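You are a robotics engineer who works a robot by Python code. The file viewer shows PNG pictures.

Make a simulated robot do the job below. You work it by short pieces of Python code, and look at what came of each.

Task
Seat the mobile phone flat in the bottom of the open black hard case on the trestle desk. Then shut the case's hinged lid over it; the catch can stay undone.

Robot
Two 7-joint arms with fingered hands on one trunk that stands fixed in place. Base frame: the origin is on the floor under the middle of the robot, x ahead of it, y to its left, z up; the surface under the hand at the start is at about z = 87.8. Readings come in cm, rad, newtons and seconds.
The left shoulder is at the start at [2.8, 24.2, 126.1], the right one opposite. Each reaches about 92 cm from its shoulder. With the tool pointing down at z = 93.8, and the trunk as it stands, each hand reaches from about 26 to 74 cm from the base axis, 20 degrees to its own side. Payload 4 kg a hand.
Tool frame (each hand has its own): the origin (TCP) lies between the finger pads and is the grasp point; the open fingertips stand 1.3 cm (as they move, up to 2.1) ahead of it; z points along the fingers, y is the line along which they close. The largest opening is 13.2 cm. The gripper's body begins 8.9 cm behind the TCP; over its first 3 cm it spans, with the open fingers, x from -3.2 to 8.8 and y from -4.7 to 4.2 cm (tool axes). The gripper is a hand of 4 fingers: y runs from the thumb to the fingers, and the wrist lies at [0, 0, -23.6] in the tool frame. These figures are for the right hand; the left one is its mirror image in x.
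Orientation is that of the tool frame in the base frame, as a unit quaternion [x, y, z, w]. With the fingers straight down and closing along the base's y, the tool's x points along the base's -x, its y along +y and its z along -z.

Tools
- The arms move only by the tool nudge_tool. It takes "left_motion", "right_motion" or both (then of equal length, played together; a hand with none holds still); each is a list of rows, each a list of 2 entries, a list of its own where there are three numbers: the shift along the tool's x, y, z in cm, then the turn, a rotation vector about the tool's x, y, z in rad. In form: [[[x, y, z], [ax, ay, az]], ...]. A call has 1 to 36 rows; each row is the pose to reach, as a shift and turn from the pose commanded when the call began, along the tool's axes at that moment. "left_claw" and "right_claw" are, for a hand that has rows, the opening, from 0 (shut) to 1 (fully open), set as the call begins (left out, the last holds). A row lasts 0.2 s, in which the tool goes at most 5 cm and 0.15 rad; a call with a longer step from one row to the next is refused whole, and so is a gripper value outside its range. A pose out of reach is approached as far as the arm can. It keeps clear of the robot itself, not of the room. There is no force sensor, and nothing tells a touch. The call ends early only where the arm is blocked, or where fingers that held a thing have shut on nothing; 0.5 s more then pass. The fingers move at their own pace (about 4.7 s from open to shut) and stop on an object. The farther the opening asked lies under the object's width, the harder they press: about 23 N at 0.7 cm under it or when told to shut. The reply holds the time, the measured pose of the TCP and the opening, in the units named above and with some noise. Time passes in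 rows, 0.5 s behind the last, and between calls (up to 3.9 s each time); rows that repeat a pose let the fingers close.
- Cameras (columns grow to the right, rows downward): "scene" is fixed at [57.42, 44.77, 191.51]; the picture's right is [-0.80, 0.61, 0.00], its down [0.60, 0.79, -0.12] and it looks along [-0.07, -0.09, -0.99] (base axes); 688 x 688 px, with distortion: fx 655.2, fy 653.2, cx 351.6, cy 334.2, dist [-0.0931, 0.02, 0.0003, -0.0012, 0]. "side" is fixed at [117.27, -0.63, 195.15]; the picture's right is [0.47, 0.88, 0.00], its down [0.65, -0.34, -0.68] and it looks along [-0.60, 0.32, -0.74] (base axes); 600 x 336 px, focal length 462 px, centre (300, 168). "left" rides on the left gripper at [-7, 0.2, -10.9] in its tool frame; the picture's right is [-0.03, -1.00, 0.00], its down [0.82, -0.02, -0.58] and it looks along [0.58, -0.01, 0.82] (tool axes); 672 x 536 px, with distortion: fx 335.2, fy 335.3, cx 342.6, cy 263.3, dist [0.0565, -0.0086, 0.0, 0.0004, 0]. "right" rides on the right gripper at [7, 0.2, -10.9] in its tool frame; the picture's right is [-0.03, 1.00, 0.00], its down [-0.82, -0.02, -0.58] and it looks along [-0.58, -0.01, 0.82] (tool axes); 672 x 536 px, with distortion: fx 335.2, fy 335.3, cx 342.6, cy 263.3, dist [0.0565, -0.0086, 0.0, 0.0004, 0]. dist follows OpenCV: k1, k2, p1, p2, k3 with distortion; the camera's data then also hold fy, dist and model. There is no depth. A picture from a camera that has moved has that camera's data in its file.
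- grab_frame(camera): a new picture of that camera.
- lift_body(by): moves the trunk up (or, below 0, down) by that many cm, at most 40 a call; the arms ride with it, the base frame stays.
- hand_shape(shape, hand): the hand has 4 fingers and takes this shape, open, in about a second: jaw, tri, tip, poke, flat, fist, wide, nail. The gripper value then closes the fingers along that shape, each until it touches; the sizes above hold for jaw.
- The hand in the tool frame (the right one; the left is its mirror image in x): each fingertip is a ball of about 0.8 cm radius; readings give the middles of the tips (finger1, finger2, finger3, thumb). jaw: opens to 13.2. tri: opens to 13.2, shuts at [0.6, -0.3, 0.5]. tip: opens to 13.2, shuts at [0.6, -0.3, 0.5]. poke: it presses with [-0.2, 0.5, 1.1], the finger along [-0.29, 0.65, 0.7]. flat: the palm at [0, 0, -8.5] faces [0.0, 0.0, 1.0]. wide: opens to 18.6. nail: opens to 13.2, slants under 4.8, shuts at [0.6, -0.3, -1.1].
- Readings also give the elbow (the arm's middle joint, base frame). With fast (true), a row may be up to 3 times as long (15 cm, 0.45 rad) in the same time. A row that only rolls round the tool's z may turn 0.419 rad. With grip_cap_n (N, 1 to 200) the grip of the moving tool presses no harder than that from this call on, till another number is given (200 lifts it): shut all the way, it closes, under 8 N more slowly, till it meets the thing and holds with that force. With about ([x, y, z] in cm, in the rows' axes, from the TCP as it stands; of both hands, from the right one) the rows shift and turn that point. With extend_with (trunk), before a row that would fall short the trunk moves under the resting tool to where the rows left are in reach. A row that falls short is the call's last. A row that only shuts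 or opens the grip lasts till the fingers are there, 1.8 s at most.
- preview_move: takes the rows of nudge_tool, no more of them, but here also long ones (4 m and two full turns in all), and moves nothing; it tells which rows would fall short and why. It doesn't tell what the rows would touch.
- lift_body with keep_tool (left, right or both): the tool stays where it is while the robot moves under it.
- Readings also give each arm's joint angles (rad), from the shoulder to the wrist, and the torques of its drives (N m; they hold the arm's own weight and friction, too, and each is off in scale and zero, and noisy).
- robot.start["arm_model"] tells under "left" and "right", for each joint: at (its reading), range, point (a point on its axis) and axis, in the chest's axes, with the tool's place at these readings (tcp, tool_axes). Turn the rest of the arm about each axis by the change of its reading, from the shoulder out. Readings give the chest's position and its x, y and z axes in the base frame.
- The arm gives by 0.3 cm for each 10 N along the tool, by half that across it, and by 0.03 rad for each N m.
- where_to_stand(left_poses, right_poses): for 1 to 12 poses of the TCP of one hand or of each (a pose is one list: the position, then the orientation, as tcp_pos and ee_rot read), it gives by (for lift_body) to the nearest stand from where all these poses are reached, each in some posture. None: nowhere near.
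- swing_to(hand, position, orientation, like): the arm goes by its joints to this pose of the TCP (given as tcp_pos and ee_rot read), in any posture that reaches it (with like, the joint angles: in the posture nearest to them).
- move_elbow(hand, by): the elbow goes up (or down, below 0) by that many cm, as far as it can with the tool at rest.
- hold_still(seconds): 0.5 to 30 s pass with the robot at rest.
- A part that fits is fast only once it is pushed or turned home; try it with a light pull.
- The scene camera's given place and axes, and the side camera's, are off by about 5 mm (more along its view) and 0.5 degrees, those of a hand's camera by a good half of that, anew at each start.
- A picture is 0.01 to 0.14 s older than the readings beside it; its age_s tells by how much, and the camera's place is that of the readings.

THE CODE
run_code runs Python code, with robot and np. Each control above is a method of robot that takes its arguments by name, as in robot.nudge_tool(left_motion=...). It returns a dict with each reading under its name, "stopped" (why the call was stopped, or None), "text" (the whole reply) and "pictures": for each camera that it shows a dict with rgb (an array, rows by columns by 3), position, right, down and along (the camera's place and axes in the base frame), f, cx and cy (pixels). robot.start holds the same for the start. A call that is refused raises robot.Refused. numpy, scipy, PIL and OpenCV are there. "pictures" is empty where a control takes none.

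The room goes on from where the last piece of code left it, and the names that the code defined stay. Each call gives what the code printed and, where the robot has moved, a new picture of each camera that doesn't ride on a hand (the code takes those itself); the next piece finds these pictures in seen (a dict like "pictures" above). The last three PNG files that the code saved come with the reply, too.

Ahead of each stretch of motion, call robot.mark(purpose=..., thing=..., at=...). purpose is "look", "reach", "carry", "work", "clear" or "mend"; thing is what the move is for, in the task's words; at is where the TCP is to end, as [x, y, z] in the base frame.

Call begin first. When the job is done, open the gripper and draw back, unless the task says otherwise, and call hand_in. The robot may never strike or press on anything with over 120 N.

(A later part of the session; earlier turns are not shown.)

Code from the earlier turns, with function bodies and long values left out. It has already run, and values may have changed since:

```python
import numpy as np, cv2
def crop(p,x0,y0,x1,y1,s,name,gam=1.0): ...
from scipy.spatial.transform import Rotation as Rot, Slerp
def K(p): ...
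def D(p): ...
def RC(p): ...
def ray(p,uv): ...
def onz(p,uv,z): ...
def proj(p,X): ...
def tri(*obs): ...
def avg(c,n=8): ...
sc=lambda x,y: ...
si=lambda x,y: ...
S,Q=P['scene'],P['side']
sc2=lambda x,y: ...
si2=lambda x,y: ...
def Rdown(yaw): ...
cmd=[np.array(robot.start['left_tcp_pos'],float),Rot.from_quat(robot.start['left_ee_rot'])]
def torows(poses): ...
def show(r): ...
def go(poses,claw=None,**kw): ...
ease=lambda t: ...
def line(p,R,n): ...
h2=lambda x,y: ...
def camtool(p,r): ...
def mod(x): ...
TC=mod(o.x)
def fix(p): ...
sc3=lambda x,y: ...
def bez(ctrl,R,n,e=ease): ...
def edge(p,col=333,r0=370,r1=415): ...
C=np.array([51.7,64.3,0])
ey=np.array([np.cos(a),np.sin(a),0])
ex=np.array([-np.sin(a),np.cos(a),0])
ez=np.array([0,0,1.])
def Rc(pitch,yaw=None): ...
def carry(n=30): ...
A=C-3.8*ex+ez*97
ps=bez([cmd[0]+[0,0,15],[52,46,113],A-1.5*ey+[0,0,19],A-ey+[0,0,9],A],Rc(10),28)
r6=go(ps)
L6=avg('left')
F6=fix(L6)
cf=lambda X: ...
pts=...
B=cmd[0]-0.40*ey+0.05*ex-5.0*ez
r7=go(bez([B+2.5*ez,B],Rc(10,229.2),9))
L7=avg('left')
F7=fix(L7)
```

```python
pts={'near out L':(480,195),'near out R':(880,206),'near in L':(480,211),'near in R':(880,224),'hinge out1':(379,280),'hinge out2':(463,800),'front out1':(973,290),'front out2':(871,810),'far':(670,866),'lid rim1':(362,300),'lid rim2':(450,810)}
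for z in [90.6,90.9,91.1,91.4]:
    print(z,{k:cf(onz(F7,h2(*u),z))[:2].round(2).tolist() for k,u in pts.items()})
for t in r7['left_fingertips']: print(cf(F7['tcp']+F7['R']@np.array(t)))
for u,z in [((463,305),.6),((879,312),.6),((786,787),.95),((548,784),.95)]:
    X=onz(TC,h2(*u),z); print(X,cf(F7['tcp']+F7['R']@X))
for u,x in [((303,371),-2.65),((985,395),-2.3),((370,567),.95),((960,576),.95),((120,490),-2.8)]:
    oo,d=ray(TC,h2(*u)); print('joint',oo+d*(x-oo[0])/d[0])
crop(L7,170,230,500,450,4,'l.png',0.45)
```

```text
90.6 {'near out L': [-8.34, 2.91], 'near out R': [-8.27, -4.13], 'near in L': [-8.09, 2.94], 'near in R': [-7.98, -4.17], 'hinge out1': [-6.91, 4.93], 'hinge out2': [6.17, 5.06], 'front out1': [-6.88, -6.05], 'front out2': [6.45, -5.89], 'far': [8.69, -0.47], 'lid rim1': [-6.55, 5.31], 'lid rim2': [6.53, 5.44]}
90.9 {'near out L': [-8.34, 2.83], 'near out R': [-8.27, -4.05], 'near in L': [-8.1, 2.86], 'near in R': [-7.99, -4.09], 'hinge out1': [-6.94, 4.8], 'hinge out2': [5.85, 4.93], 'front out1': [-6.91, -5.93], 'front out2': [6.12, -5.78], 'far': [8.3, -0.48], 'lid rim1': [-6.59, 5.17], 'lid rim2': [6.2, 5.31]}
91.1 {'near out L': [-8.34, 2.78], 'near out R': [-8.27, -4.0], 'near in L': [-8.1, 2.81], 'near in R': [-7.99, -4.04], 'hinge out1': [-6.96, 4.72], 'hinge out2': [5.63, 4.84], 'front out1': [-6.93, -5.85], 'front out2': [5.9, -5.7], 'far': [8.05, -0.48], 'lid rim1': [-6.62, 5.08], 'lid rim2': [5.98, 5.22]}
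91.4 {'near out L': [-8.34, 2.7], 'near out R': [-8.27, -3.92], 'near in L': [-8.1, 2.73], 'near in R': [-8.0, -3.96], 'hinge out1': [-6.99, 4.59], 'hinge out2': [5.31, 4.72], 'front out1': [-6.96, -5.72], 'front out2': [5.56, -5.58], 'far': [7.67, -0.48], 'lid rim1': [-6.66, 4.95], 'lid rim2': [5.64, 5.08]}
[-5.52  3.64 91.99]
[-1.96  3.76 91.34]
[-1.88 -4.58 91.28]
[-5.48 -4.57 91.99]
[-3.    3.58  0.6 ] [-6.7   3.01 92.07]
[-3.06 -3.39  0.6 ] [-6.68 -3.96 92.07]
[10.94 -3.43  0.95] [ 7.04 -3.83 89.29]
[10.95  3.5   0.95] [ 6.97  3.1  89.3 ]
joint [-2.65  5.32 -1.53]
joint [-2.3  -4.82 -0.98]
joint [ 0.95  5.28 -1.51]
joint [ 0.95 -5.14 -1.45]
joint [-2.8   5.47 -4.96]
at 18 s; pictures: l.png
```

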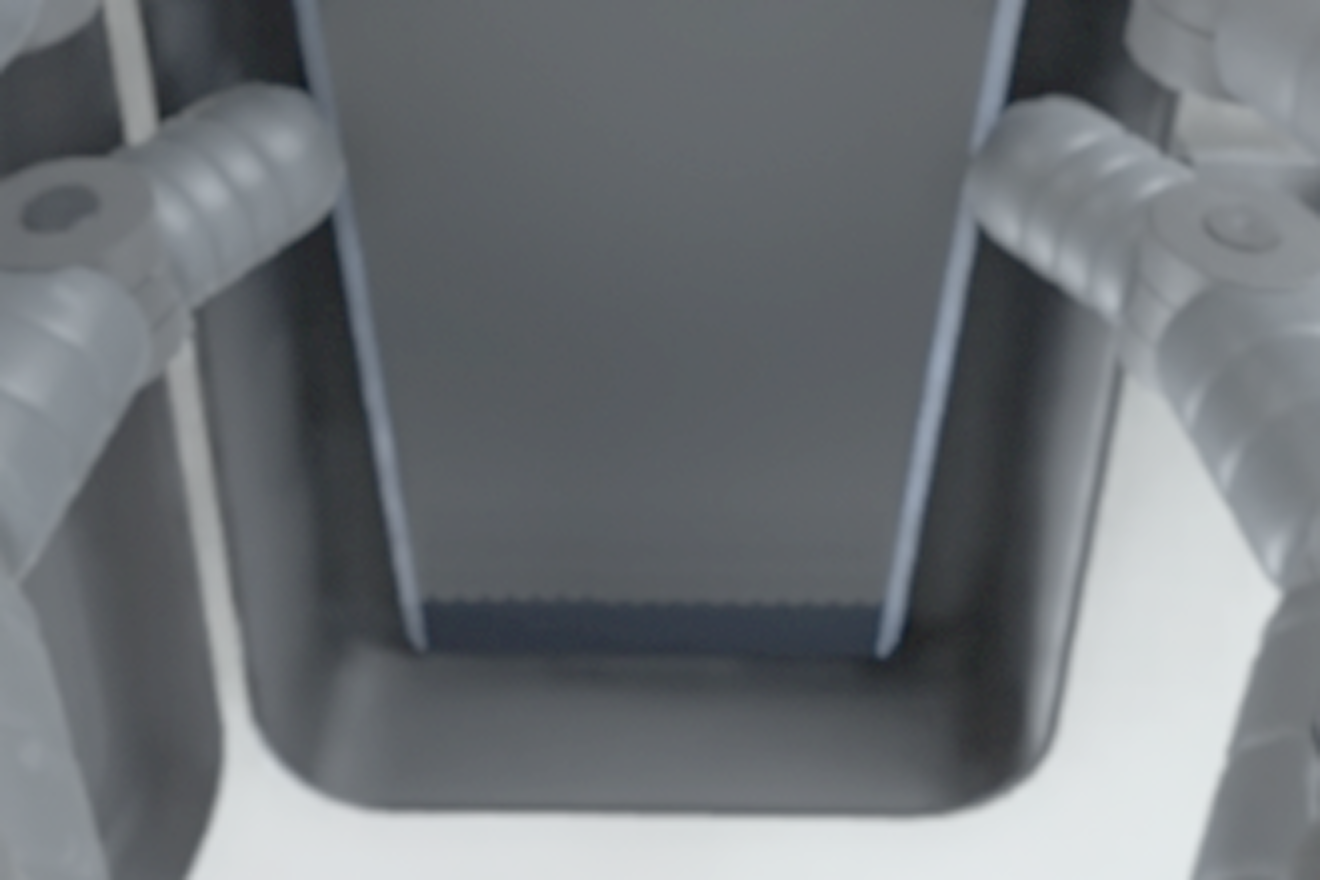

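```python
B2=cmd[0]-0.06*ey-0.42*ez
robot.mark(purpose='carry',thing='mobile phone',at=list(map(float,B2)))
r8=go(line(B2,cmd[1],2))
L8=avg('left',4); F8=fix(L8); print(cf(F8['tcp']))
robot.mark(purpose='clear',thing='mobile phone',at=list(map(float,B2)))
r9=go([(B2,cmd[1])]*2,claw=0.54)
L9=avg('left'); F9=fix(L9); print(cf(F9['tcp'])); crop(L8,0,0,672,536,2,'l8.png',0.6); crop(L9,0,0,672,536,2,'l.png',0.6)
```

```text
stopped None
t 18.9
left_tcp_pos [49.08, 67.25, 91.81]
left_ee_rot [0.934, -0.348, -0.08, -0.028]
left_opening 6.49
left_fingertips [[-1.81, 4.19, 0.47], [1.81, 4.27, 0.49], [1.8, -4.07, 0.54], [-1.87, -4.02, 0.47]]
left_joint angles [1.178, 1.063, -1.147, 0.853, -1.894, 1.573, 0.62]
left_joint torques [15.44, 6.84, 6.26, 0.85, -0.24, 0.1, -0.05]
left_elbow [21.43, 53.47, 119.21]
chest position [0.92, -0.09, 125.96]
yaw -130.85 z [-0.1299, 0.1079, -0.9856] cmd [49.13 67.07 91.58]
[-3.69 -0.59 91.7 ]
stopped None
t 20.2
left_tcp_pos [49.04, 67.24, 91.78]
left_ee_rot [0.934, -0.348, -0.08, -0.029]
left_opening 6.98
left_fingertips [[-1.79, 4.45, 0.48], [1.77, 4.42, 0.55], [1.79, -4.17, 0.52], [-1.87, -4.33, 0.51]]
left_joint angles [1.176, 1.065, -1.147, 0.855, -1.892, 1.571, 0.621]
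left_joint torques [13.99, 7.18, 5.66, 1.12, -0.08, 0.23, -0.01]
left_elbow [21.12, 53.87, 119.06]
chest position [0.91, -0.11, 125.96]
yaw -130.86 z [-0.1292, 0.1098, -0.9855] cmd [49.13 67.07 91.58]
[-3.81 -0.69 91.62]
at 20 s; pictures: scene, side, l8.png, l.png
```

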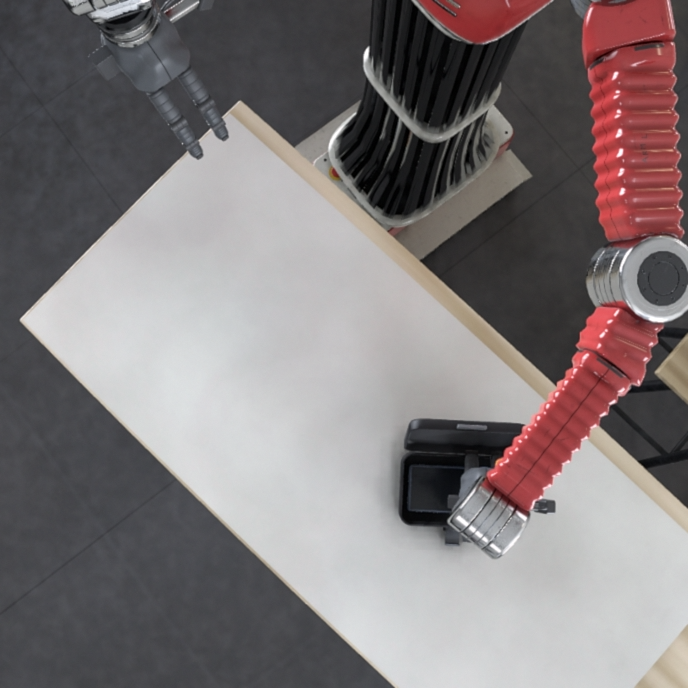

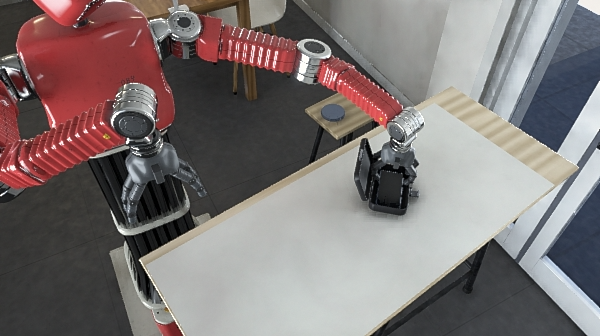

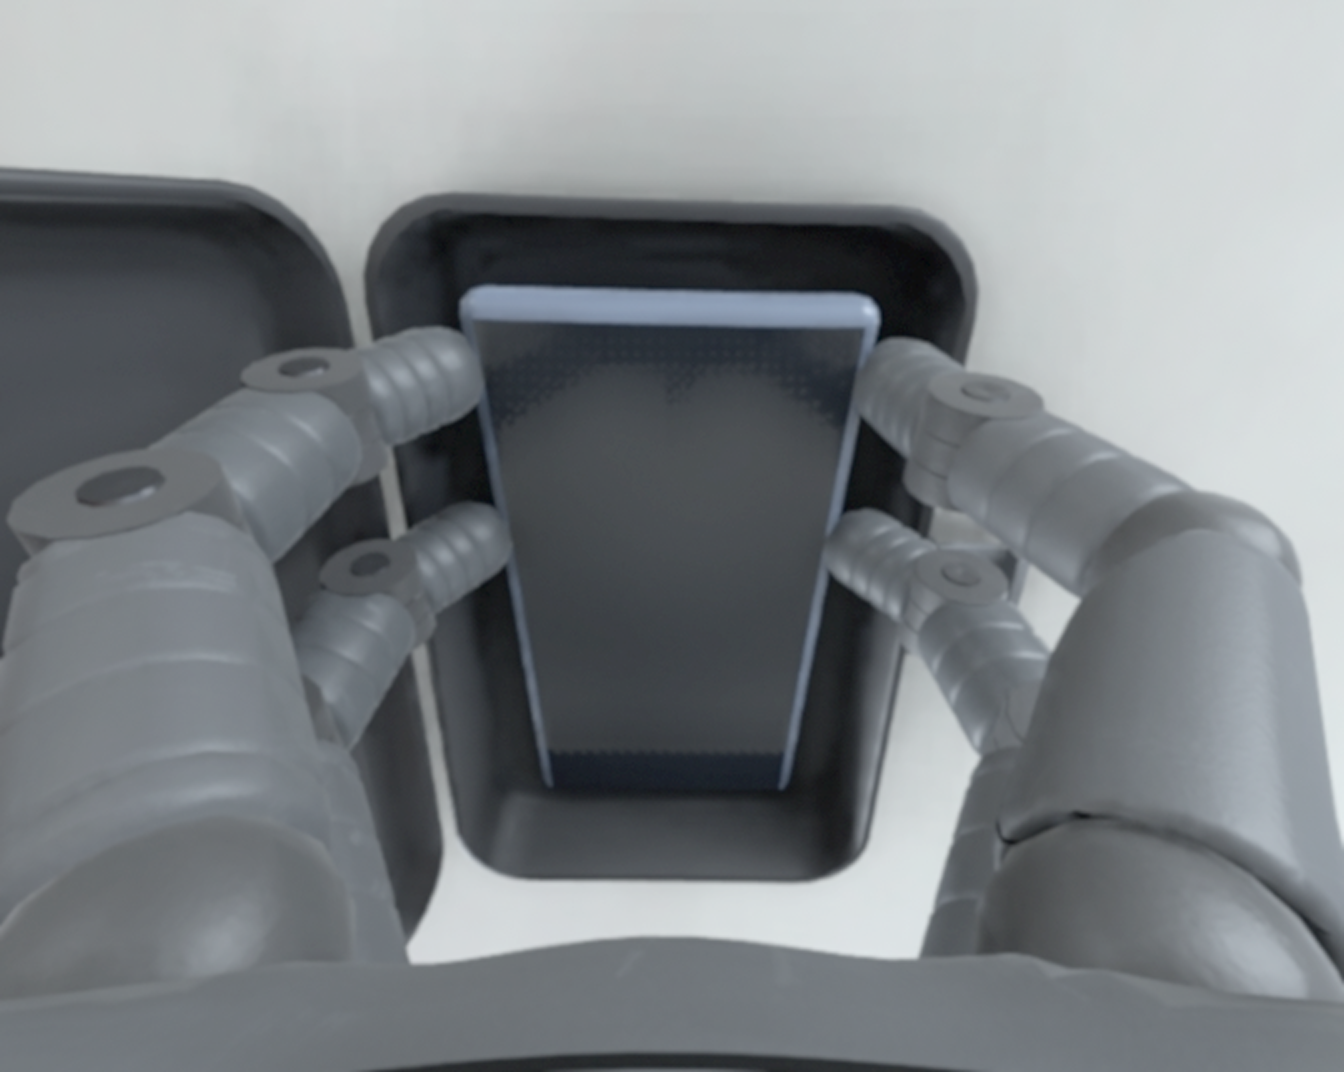

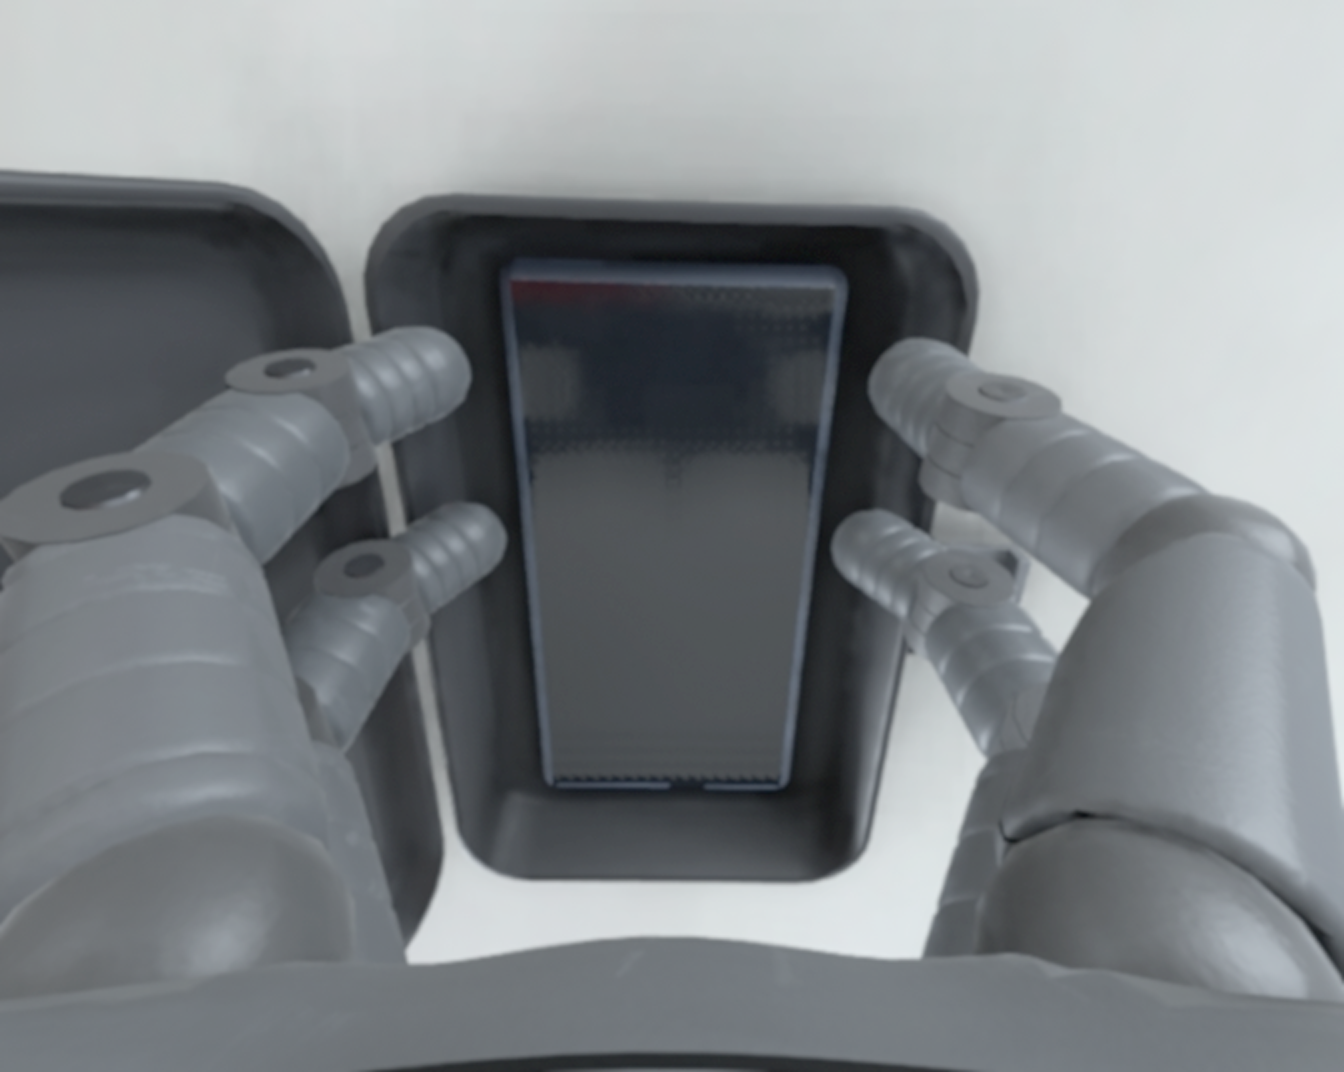

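```python
c=np.array([cf(onz(F9,h2(*u),89.0)) for u in [(511,280),(834,289),(779,785),(555,783)]])
print(c,[round(float(np.linalg.norm(c[i]-c[i-1])),2) for i in range(4)])
C=C-0.52*ey; yawC=229.2
a=np.radians(yawC); ey=np.array([np.cos(a),np.sin(a),0]); ex=np.array([-np.sin(a),np.cos(a),0])
H=C+5.66*ey+90.75*ez
rr=lambda f:-np.cos(np.radians(f))*ey+np.sin(np.radians(f))*ez
nn=lambda f:np.sin(np.radians(f))*ey+np.cos(np.radians(f))*ez
# lid angle from its near side rim in the hand picture (plane u=-8.33)
for u in [(0,171),(200,182),(0,186),(348,300),(285,300)]:
    o,d=ray(F9,h2(*u)); print(u,cf(o),d@ex,d@ey,d[2])
off=C-np.array([52.2,64.05,0])
for u in [(260,168),(930,197)]: print('rim top',cf(onz(S,sc2(*u),101.2)+off))
for u in [(260,97),(930,130)]: print('back top',cf(onz(S,sc2(*u),100.6)+off))
def lidpts(f): return np.array([H+ex*u+rr(f)*v+nn(f)*w for u in np.linspace(-8.4,8.4,35) for v in np.linspace(0.2,11.6,24) for w in (0,.85,1.7)])
def fingers(op):
    h=op/2+.85; ch=np.array([[h,.5],[h+1.05+(7-op)*.12,-1.5+(7-op)*.08],[5.5-(7-op)*.15,-5],[3.7,-9]]); out=[]
    for a,b in zip(ch[:-1],ch[1:]):
        for t in np.linspace(0,1,5):
            q=a+(b-a)*t
            out+=[[x,s*q[0],q[1]] for x in(-1.8,1.8) for s in(-1,1)]
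    return np.array(out)
def Rr(psi): return Rdown(yawC)*Rot.from_rotvec([np.radians(psi),0,0])   # psi>0: wrist leans toward the hinge/robot
print(Rr(10).apply([0,0,-1])@ey)
OP=3.6
def push(f,rho,gap,psi,op=OP):
    R=Rr(psi); return (H+rho*rr(f)+(2.45+gap)*nn(f)-R.apply([0,op/2+.85,.5])-0.18*ez,R)
E,RE=push(110,9.3,.6,0); print(cf(E),E)
p0=cmd[0]
ps=bez([p0+ez*7,C-1.5*ex+0.5*ey+ez*108,C+6*ey+ez*110,E+2.2*ey+ez*8.5,E+rr(110)*4,E],RE,22)
LP=lidpts(110)
for i,(p,R) in enumerate(ps):
    op=max(OP,7-2.5*.2*i); W=p+R.apply(fingers(op)); print(cf(p),round(np.linalg.norm(W[:,None]-LP[None],axis=2).min()-.85,1))
```

```text
[[-7.06  2.61 89.  ]
 [-6.98 -3.88 89.  ]
 [ 6.58 -3.76 89.  ]
 [ 6.55  2.68 89.  ]] [13.61, 6.49, 13.56, 6.44]
(0, 171) [ -8.49  -0.17 103.38] -4.567156939407036e-05 0.6506359835692103 -0.7593897647447154
(200, 182) [ -8.49  -0.17 103.38] -0.00019265650146091363 0.5259410756839434 -0.8505209860972797
(0, 186) [ -8.49  -0.17 103.38] 0.012740899469063302 0.6536859865771071 -0.7566586419472345
(348, 300) [ -8.49  -0.17 103.38] 0.1227059667480791 0.4167313440022263 -0.9007098493135941
(285, 300) [ -8.49  -0.17 103.38] 0.12151727261465409 0.4771074425899917 -0.8704033781423034
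rim top [  6.81   9.27 101.2 ]
rim top [ -6.42   9.46 101.2 ]
back top [  6.82  10.65 100.6 ]
back top [ -6.52  10.77 100.6 ]
0.1736481776669304
[ 0.    9.06 98.77] [46.12 57.84 98.77]
[-3.75  0.1  91.83] 0.1
[-3.73  0.1  92.58] 0.5
[-3.67  0.13 93.78] 1.1
[-3.53  0.2  95.4 ] 1.7
[-3.29  0.37 97.34] 2.4
[-2.95  0.72 99.45] 2.9
[ -2.53   1.28 101.57] 3.3
[ -2.06   2.11 103.5 ] 3.6
[ -1.58   3.18 105.06] 3.8
[ -1.14   4.43 106.13] 3.7
[ -0.76   5.76 106.66] 3.7
[ -0.47   7.04 106.64] 3.5
[ -0.26   8.16 106.15] 3.2
[ -0.13   9.   105.29] 2.7
[ -0.06   9.54 104.2 ] 1.9
[ -0.02   9.79 103.02] 1.0
[ -0.01   9.79 101.85] 0.4
[ -0.     9.65 100.8 ] 0.4
[-0.    9.44 99.94] 0.5
[-0.    9.24 99.3 ] 0.6
[-0.    9.11 98.9 ] 0.6
[ 0.    9.06 98.77] 0.6
at 20 s; pictures: none, as the robot has not moved
```

```python
OP=4.2
def push(f,rho,gap,psi,op=OP):
    R=Rr(psi); return (H+rho*rr(f)+(2.35+gap)*nn(f)-R.apply([0,op/2+.85,.5])-0.18*ez,R)
E,RE=push(110,9.2,.95,0)
ps=bez([p0+ez*7,C-1.5*ex+0.5*ey+ez*107,C+7*ey+ez*109,E+2.6*ey+ez*8,E+rr(110)*4,E],RE,20)
print([round(float(np.linalg.norm((p+R.apply(fingers(max(OP,7-.5*i))))[:,None]-LP[None],axis=2).min()-.85),1) for i,(p,R) in enumerate(ps)])
pv=robot.preview_move(left_motion=torows(ps))['text'];print(pv)
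assert 'every row' in pv
robot.mark(purpose='reach',thing="case's hinged lid",at=list(map(float,E)))
r10=go(ps,claw=OP/13.2)
L10=avg('left'); F10=fix(L10); print(cf(F10['tcp'])); crop(L10,0,0,672,536,2,'l.png',0.6)
```

```text
[0.1, 0.6, 1.2, 1.9, 2.5, 2.9, 2.9, 3.0, 2.8, 2.8, 2.9, 2.8, 2.2, 1.4, 0.8, 0.7, 0.8, 0.8, 0.8, 0.8]
every row is in reach
left fingertips at the last pose, as now bent (base frame): [[41.8, 55.7, 98.3], [44.6, 53.5, 98.3], [50.2, 60.0, 98.3], [47.5, 62.4, 98.3]]
stopped None
t 24.5
left_tcp_pos [46.1, 58.03, 98.71]
left_ee_rot [0.937, -0.35, -0.001, 0.0]
left_opening 4.23
left_fingertips [[-1.78, 2.87, 0.53], [1.79, 2.91, 0.51], [1.9, -2.89, 0.56], [-1.84, -2.86, 0.52]]
left_joint angles [1.119, 1.335, -1.065, 1.459, -1.684, 1.593, 0.953]
left_joint torques [10.73, 7.38, 8.27, 0.69, -0.11, 0.0, -0.01]
left_elbow [13.17, 58.37, 122.23]
chest position [0.89, -0.12, 125.96]
yaw -130.96 z [-0.0019, 0.0007, -1.0] cmd [46.18 57.92 98.59]
[ 0.02  8.92 98.82]
at 25 s; pictures: scene, side, l.png
```

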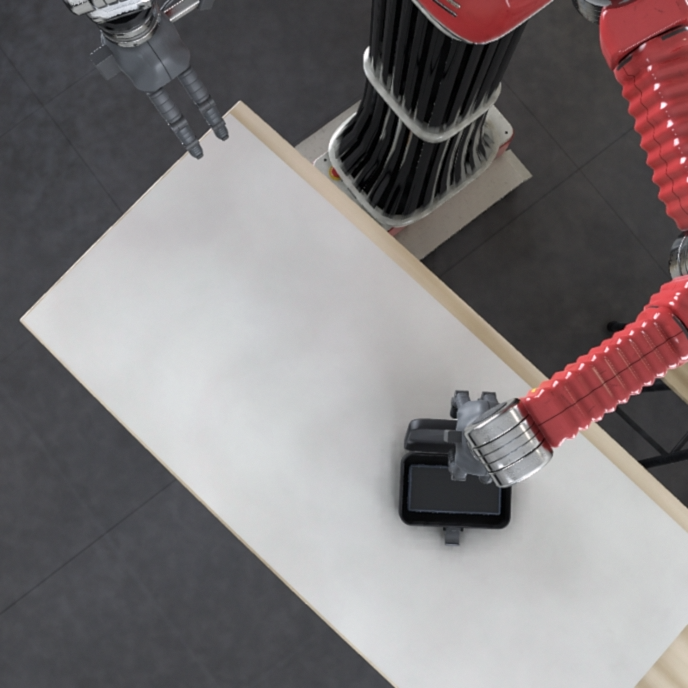

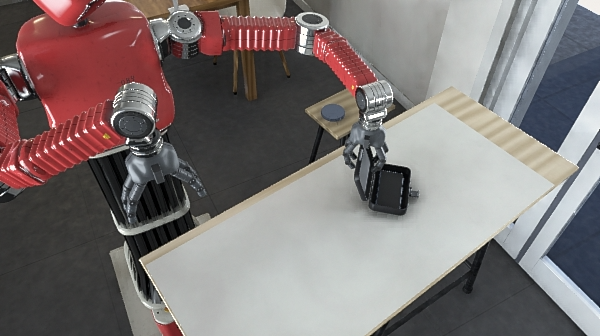

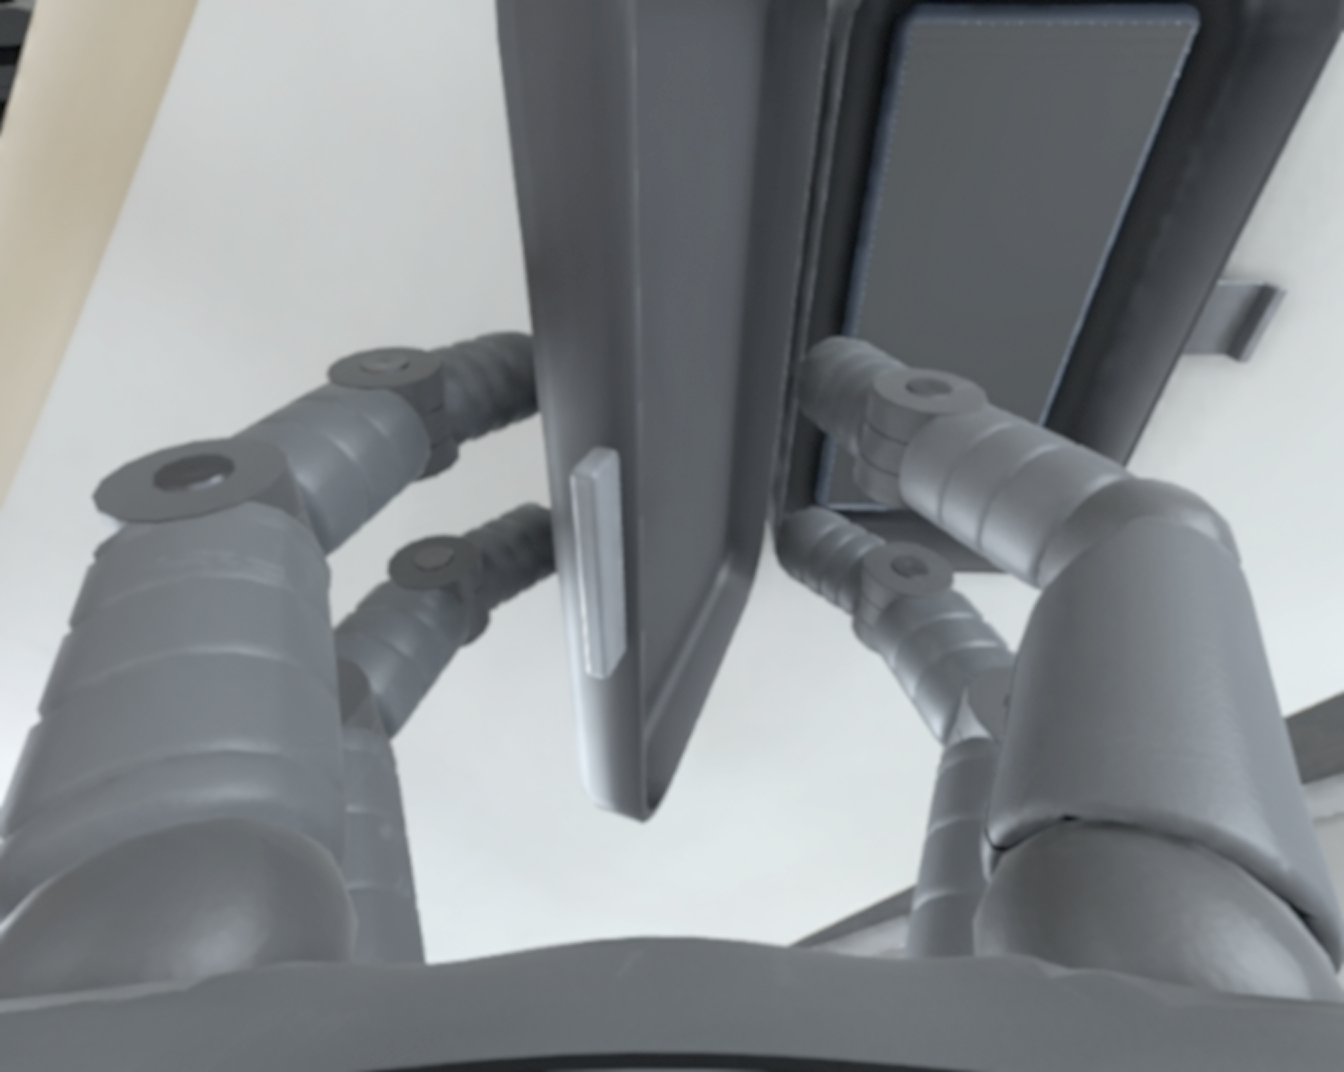

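```python
n=10; ps=[]
for i in range(1,n+1):
    t=ease(i/n); ps.append(push(110-40*t,9.2-1.1*min(1,t*2.5),.95*max(0,1-t*3),0))
robot.mark(purpose='work',thing="case's hinged lid",at=list(map(float,ps[-1][0])))
r11=go(ps)
L11=avg('left'); F11=fix(L11); print(cf(F11['tcp'])); crop(L11,0,0,672,536,2,'l.png',0.6)
```

```text
stopped None
t 26.8
left_tcp_pos [50.39, 63.19, 99.56]
left_ee_rot [0.937, -0.35, -0.001, 0.0]
left_opening 4.22
left_fingertips [[-1.78, 2.87, 0.53], [1.79, 2.91, 0.51], [1.9, -2.89, 0.56], [-1.84, -2.86, 0.52]]
left_joint angles [1.26, 1.176, -1.107, 1.08, -1.754, 1.635, 0.724]
left_joint torques [13.47, 5.68, 6.92, 1.1, -0.17, -0.04, 0.01]
left_elbow [18.59, 55.79, 121.76]
chest position [0.9, -0.11, 126.01]
yaw -130.96 z [-0.0019, 0.0007, -1.0] cmd [50.63 63.07 99.49]
[ 0.    2.04 99.57]
at 27 s; pictures: scene, side, l.png
```

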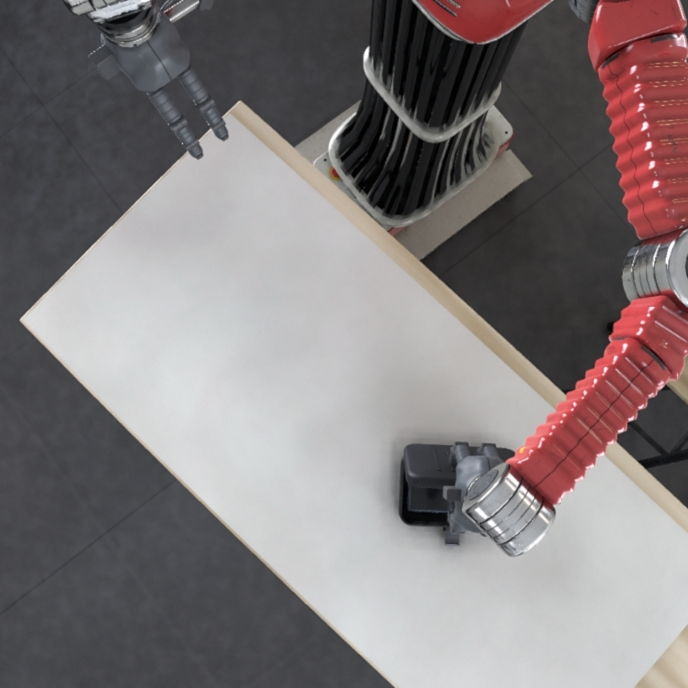

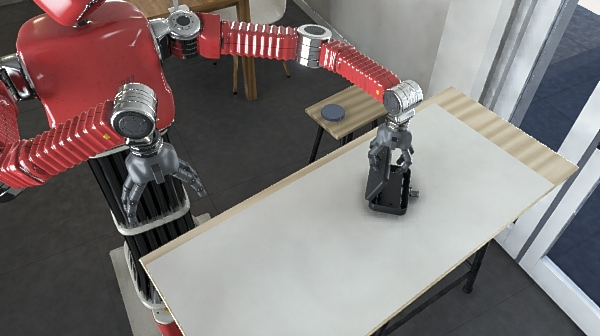

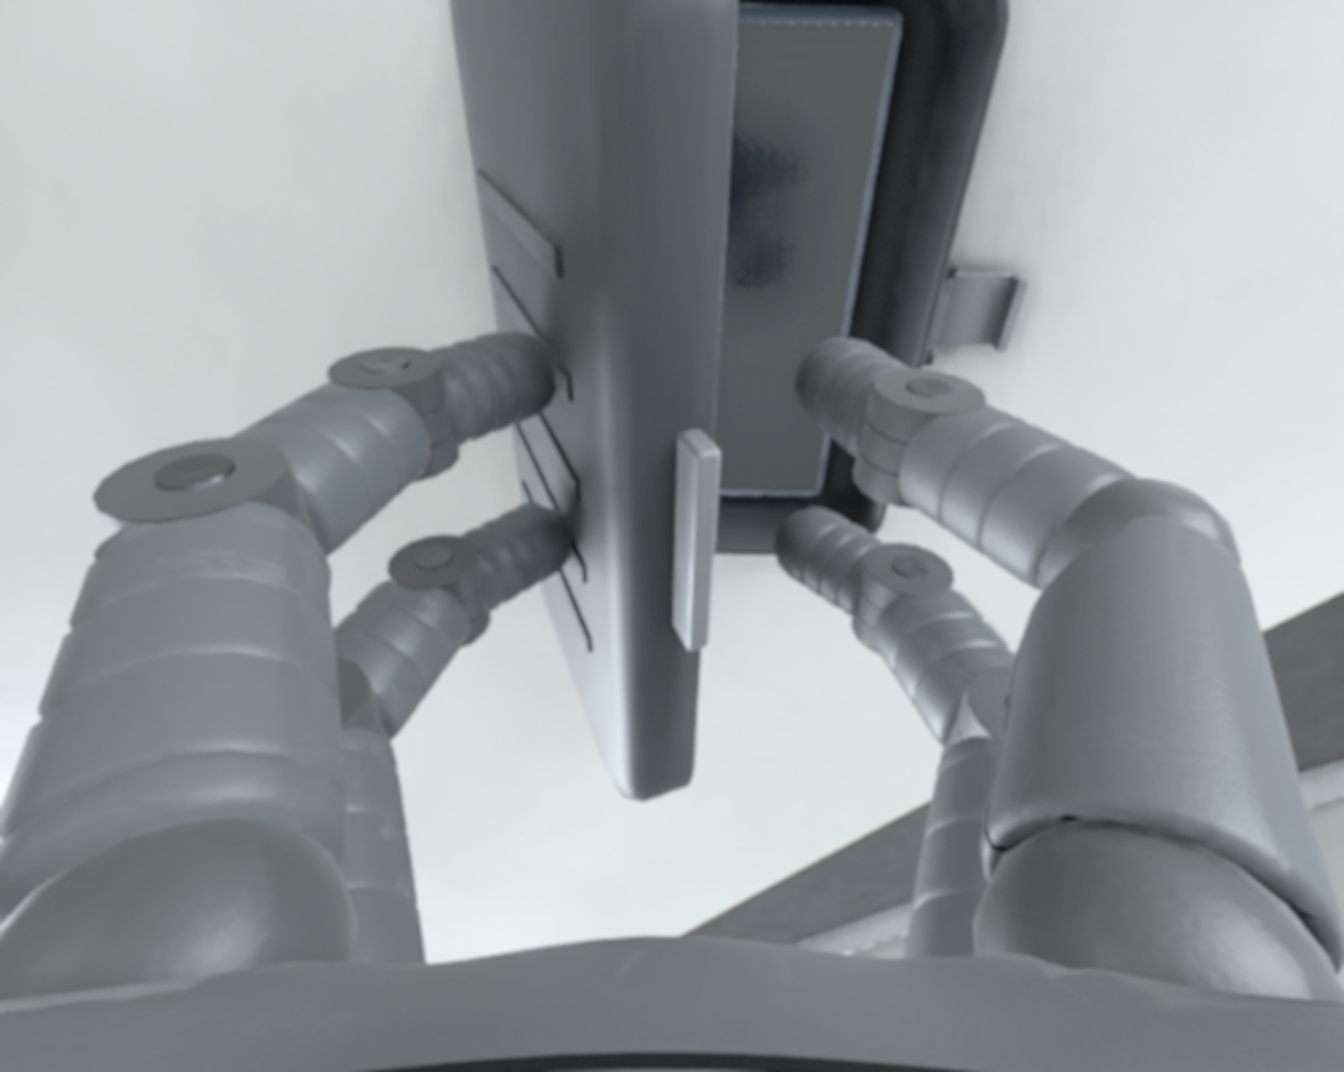

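```python
n=16; ps=[]
for i in range(1,n+1):
    t=ease(i/n); f=70*(1-t); p,R=push(f,8.1+0.5*min(1,t*4),0,15*min(1,t*1.3)); ps.append((p,R))
    Fg=fingers(OP); W=p+R.apply(Fg[Fg[:,1]<0]); cl=np.linalg.norm(W[:,None]-lidpts(f)[None],axis=2).min()-.85
    print(round(f),cf(p),round(cl,1)); assert cl>0.3
pv=robot.preview_move(left_motion=torows(ps))['text'];print(pv)
assert 'every row' in pv
robot.mark(purpose='work',thing="case's hinged lid",at=list(map(float,ps[-1][0])))
r12=go(ps)
L12=avg('left'); F12=fix(L12); print(cf(F12['tcp']),cf(cmd[0])); crop(L12,0,0,672,536,2,'l.png',0.6)
Q12=avg('side'); crop(Q12,345,130,430,225,11,'si.png',0.5)
```

```text
69 [-0.    2.03 99.51] 2.4
67 [ 0.    1.68 99.57] 2.3
64 [ 0.    1.14 99.63] 2.1
59 [-0.    0.43 99.65] 1.8
54 [-0.   -0.41 99.6 ] 1.5
48 [-0.   -1.25 99.34] 1.3
42 [-0.   -2.07 98.93] 1.2
35 [ 0.   -2.86 98.42] 1.4
28 [ 0.   -3.57 97.82] 1.7
22 [ 0.   -4.17 97.16] 1.9
16 [ 0.   -4.66 96.48] 2.0
11 [-0.   -5.06 95.76] 2.1
6 [-0.   -5.34 95.12] 2.3
3 [ 0.   -5.52 94.61] 2.4
1 [ 0.   -5.63 94.28] 2.5
0 [-0.   -5.66 94.17] 2.5
every row is in reach
left fingertips at the last pose, as now bent (base frame): [[52.5, 68.2, 93.1], [55.2, 65.9, 93.1], [58.9, 70.1, 94.6], [56.2, 72.5, 94.6]]
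stopped None
t 30.2
left_tcp_pos [55.46, 69.08, 94.79]
left_ee_rot [0.929, -0.346, 0.045, -0.12]
left_opening 4.23
left_fingertips [[-1.87, 2.84, 0.55], [1.84, 2.81, 0.49], [1.9, -2.89, 0.56], [-1.84, -2.86, 0.52]]
left_joint angles [1.197, 1.098, -1.133, 0.913, -1.915, 1.314, 0.661]
left_joint torques [11.79, 5.3, 4.96, 0.89, -0.13, -0.35, 0.01]
left_elbow [20.35, 54.59, 120.1]
chest position [0.85, -0.09, 125.94]
yaw -130.85 z [0.1668, 0.192, -0.9671] cmd [55.73 68.98 94.17]
[ 0.11 -5.61 94.61] [-0.   -5.66 94.17]
at 30 s; pictures: scene, side, l.png, si.png
```

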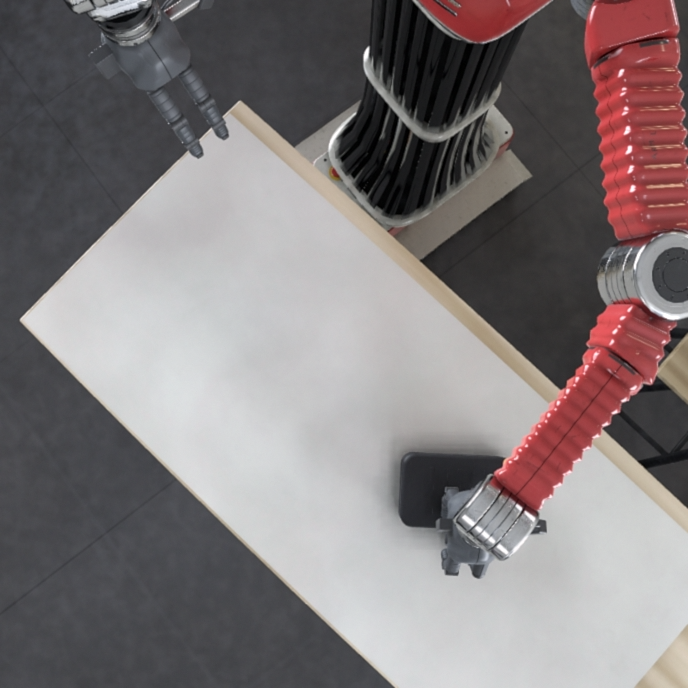

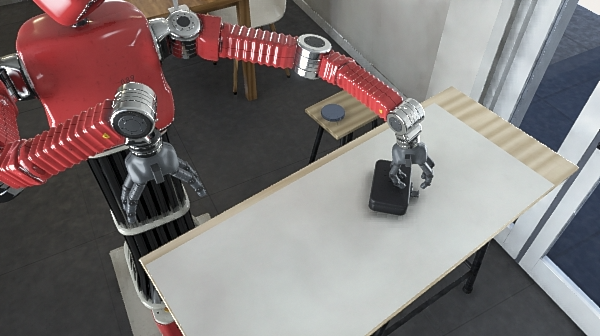

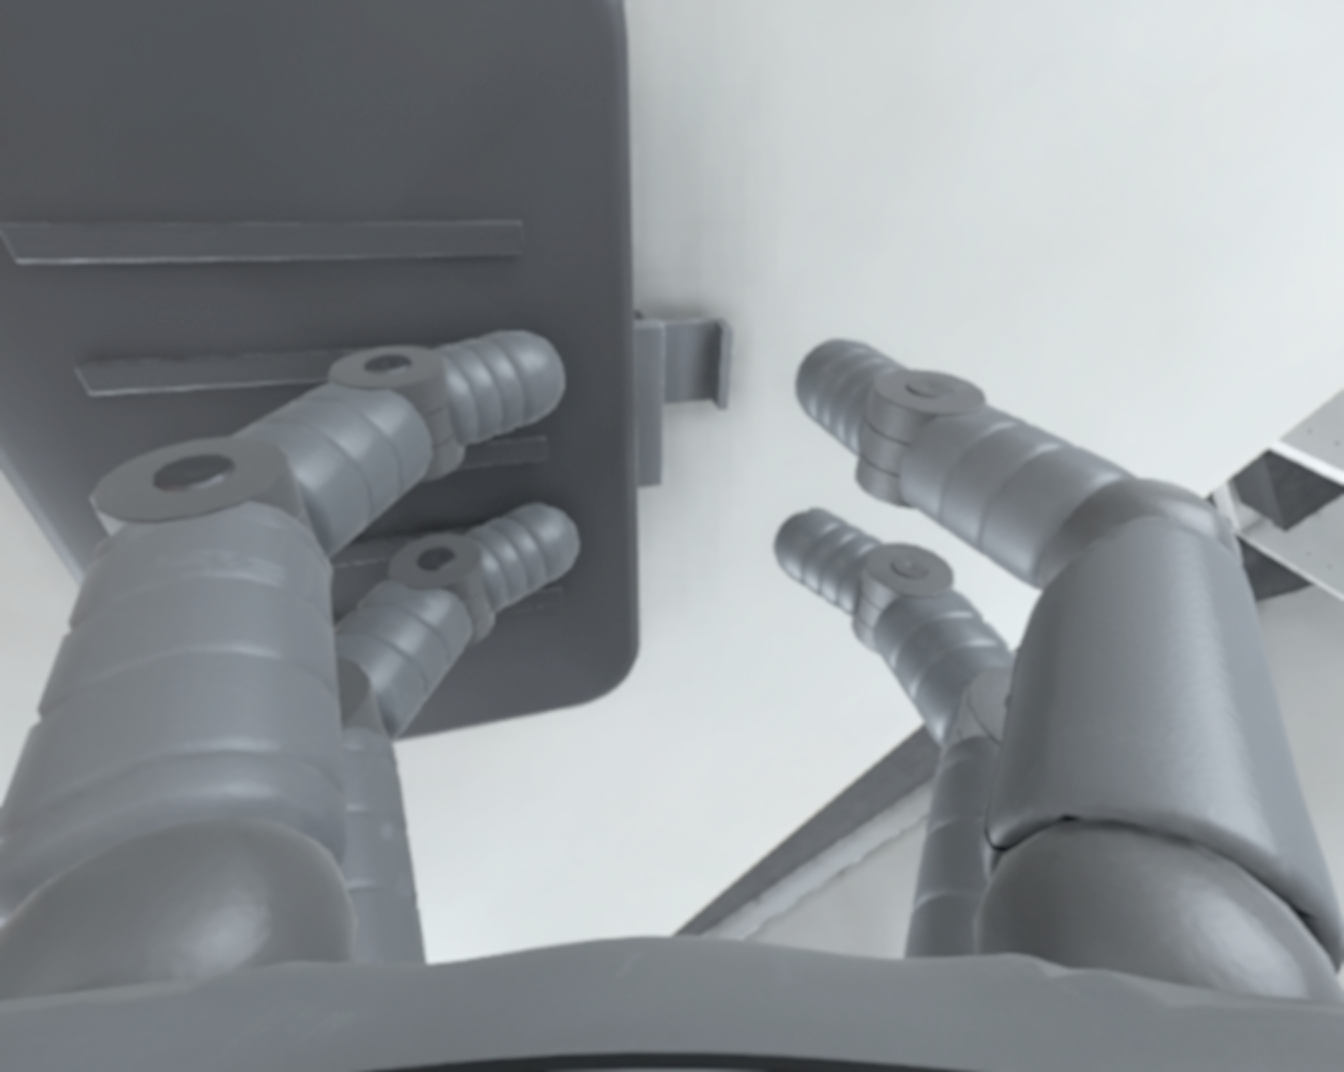

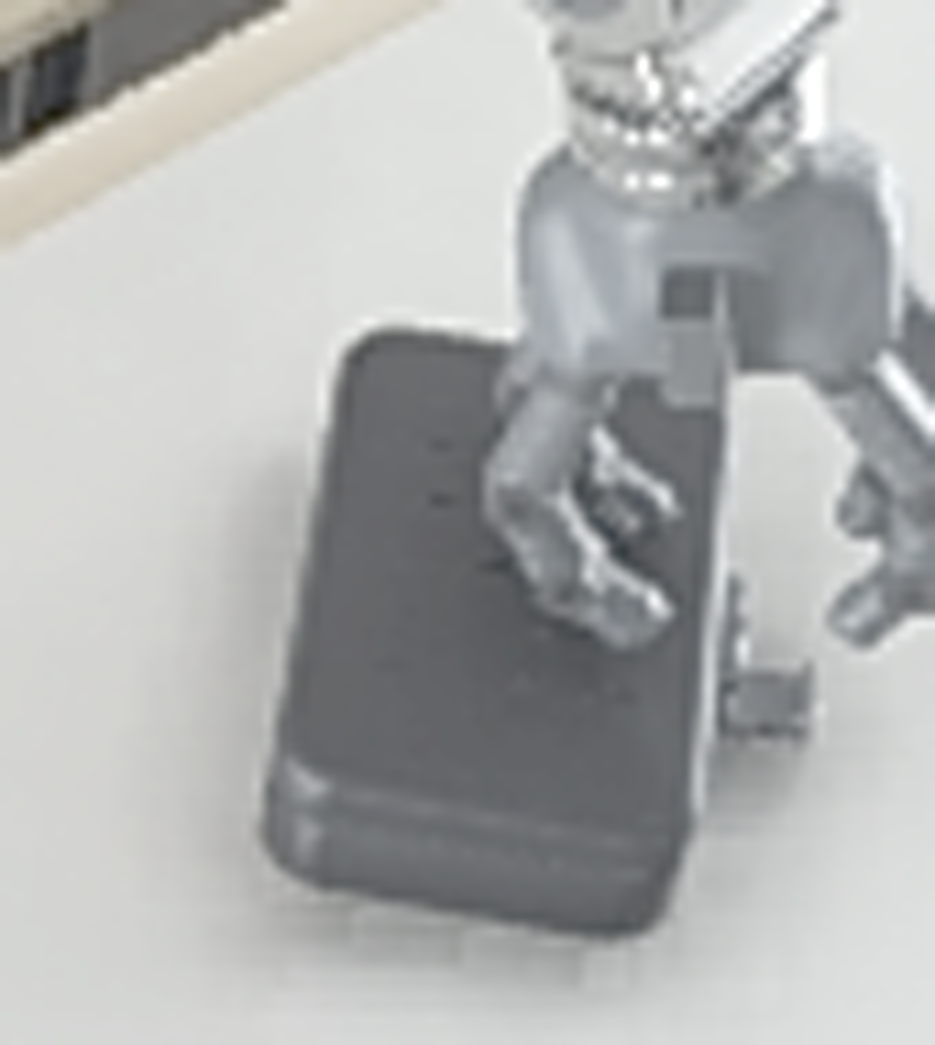

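```python
Z=C+17*ey-3*ex+ez*110
robot.mark(purpose='clear',thing="black hard case",at=list(map(float,Z)))
r13=go(bez([cmd[0]+ez*9+ey*1,Z],Rr(10),11),claw=1.0)
L13=avg('left'); F13=fix(L13); crop(L13,0,0,672,536,2,'l.png',0.6)
Q13=avg('side'); crop(Q13,345,130,430,225,11,'si.png',0.5)
S13=avg('scene'); crop(S13,385,405,545,555,7,'sc.png',0.5)
```

```text
stopped None
t 33.0
left_tcp_pos [38.54, 53.79, 110.24]
left_ee_rot [0.933, -0.348, 0.03, -0.083]
left_opening 13.21
left_fingertips [[-1.79, 7.48, 0.6], [1.83, 7.37, 0.65], [1.79, -7.36, 0.53], [-1.79, -7.41, 0.58]]
left_joint angles [1.251, 1.6, -1.005, 1.965, -1.646, 1.705, 1.208]
left_joint torques [6.55, 4.85, 8.23, -0.7, -0.1, 0.1, -0.06]
left_elbow [4.73, 59.88, 127.16]
chest position [0.96, -0.02, 126.05]
yaw -130.92 z [0.1138, 0.1341, -0.9844] cmd [ 38.66  53.79 110.  ]
at 33 s; pictures: scene, side, l.png, si.png, sc.png
```

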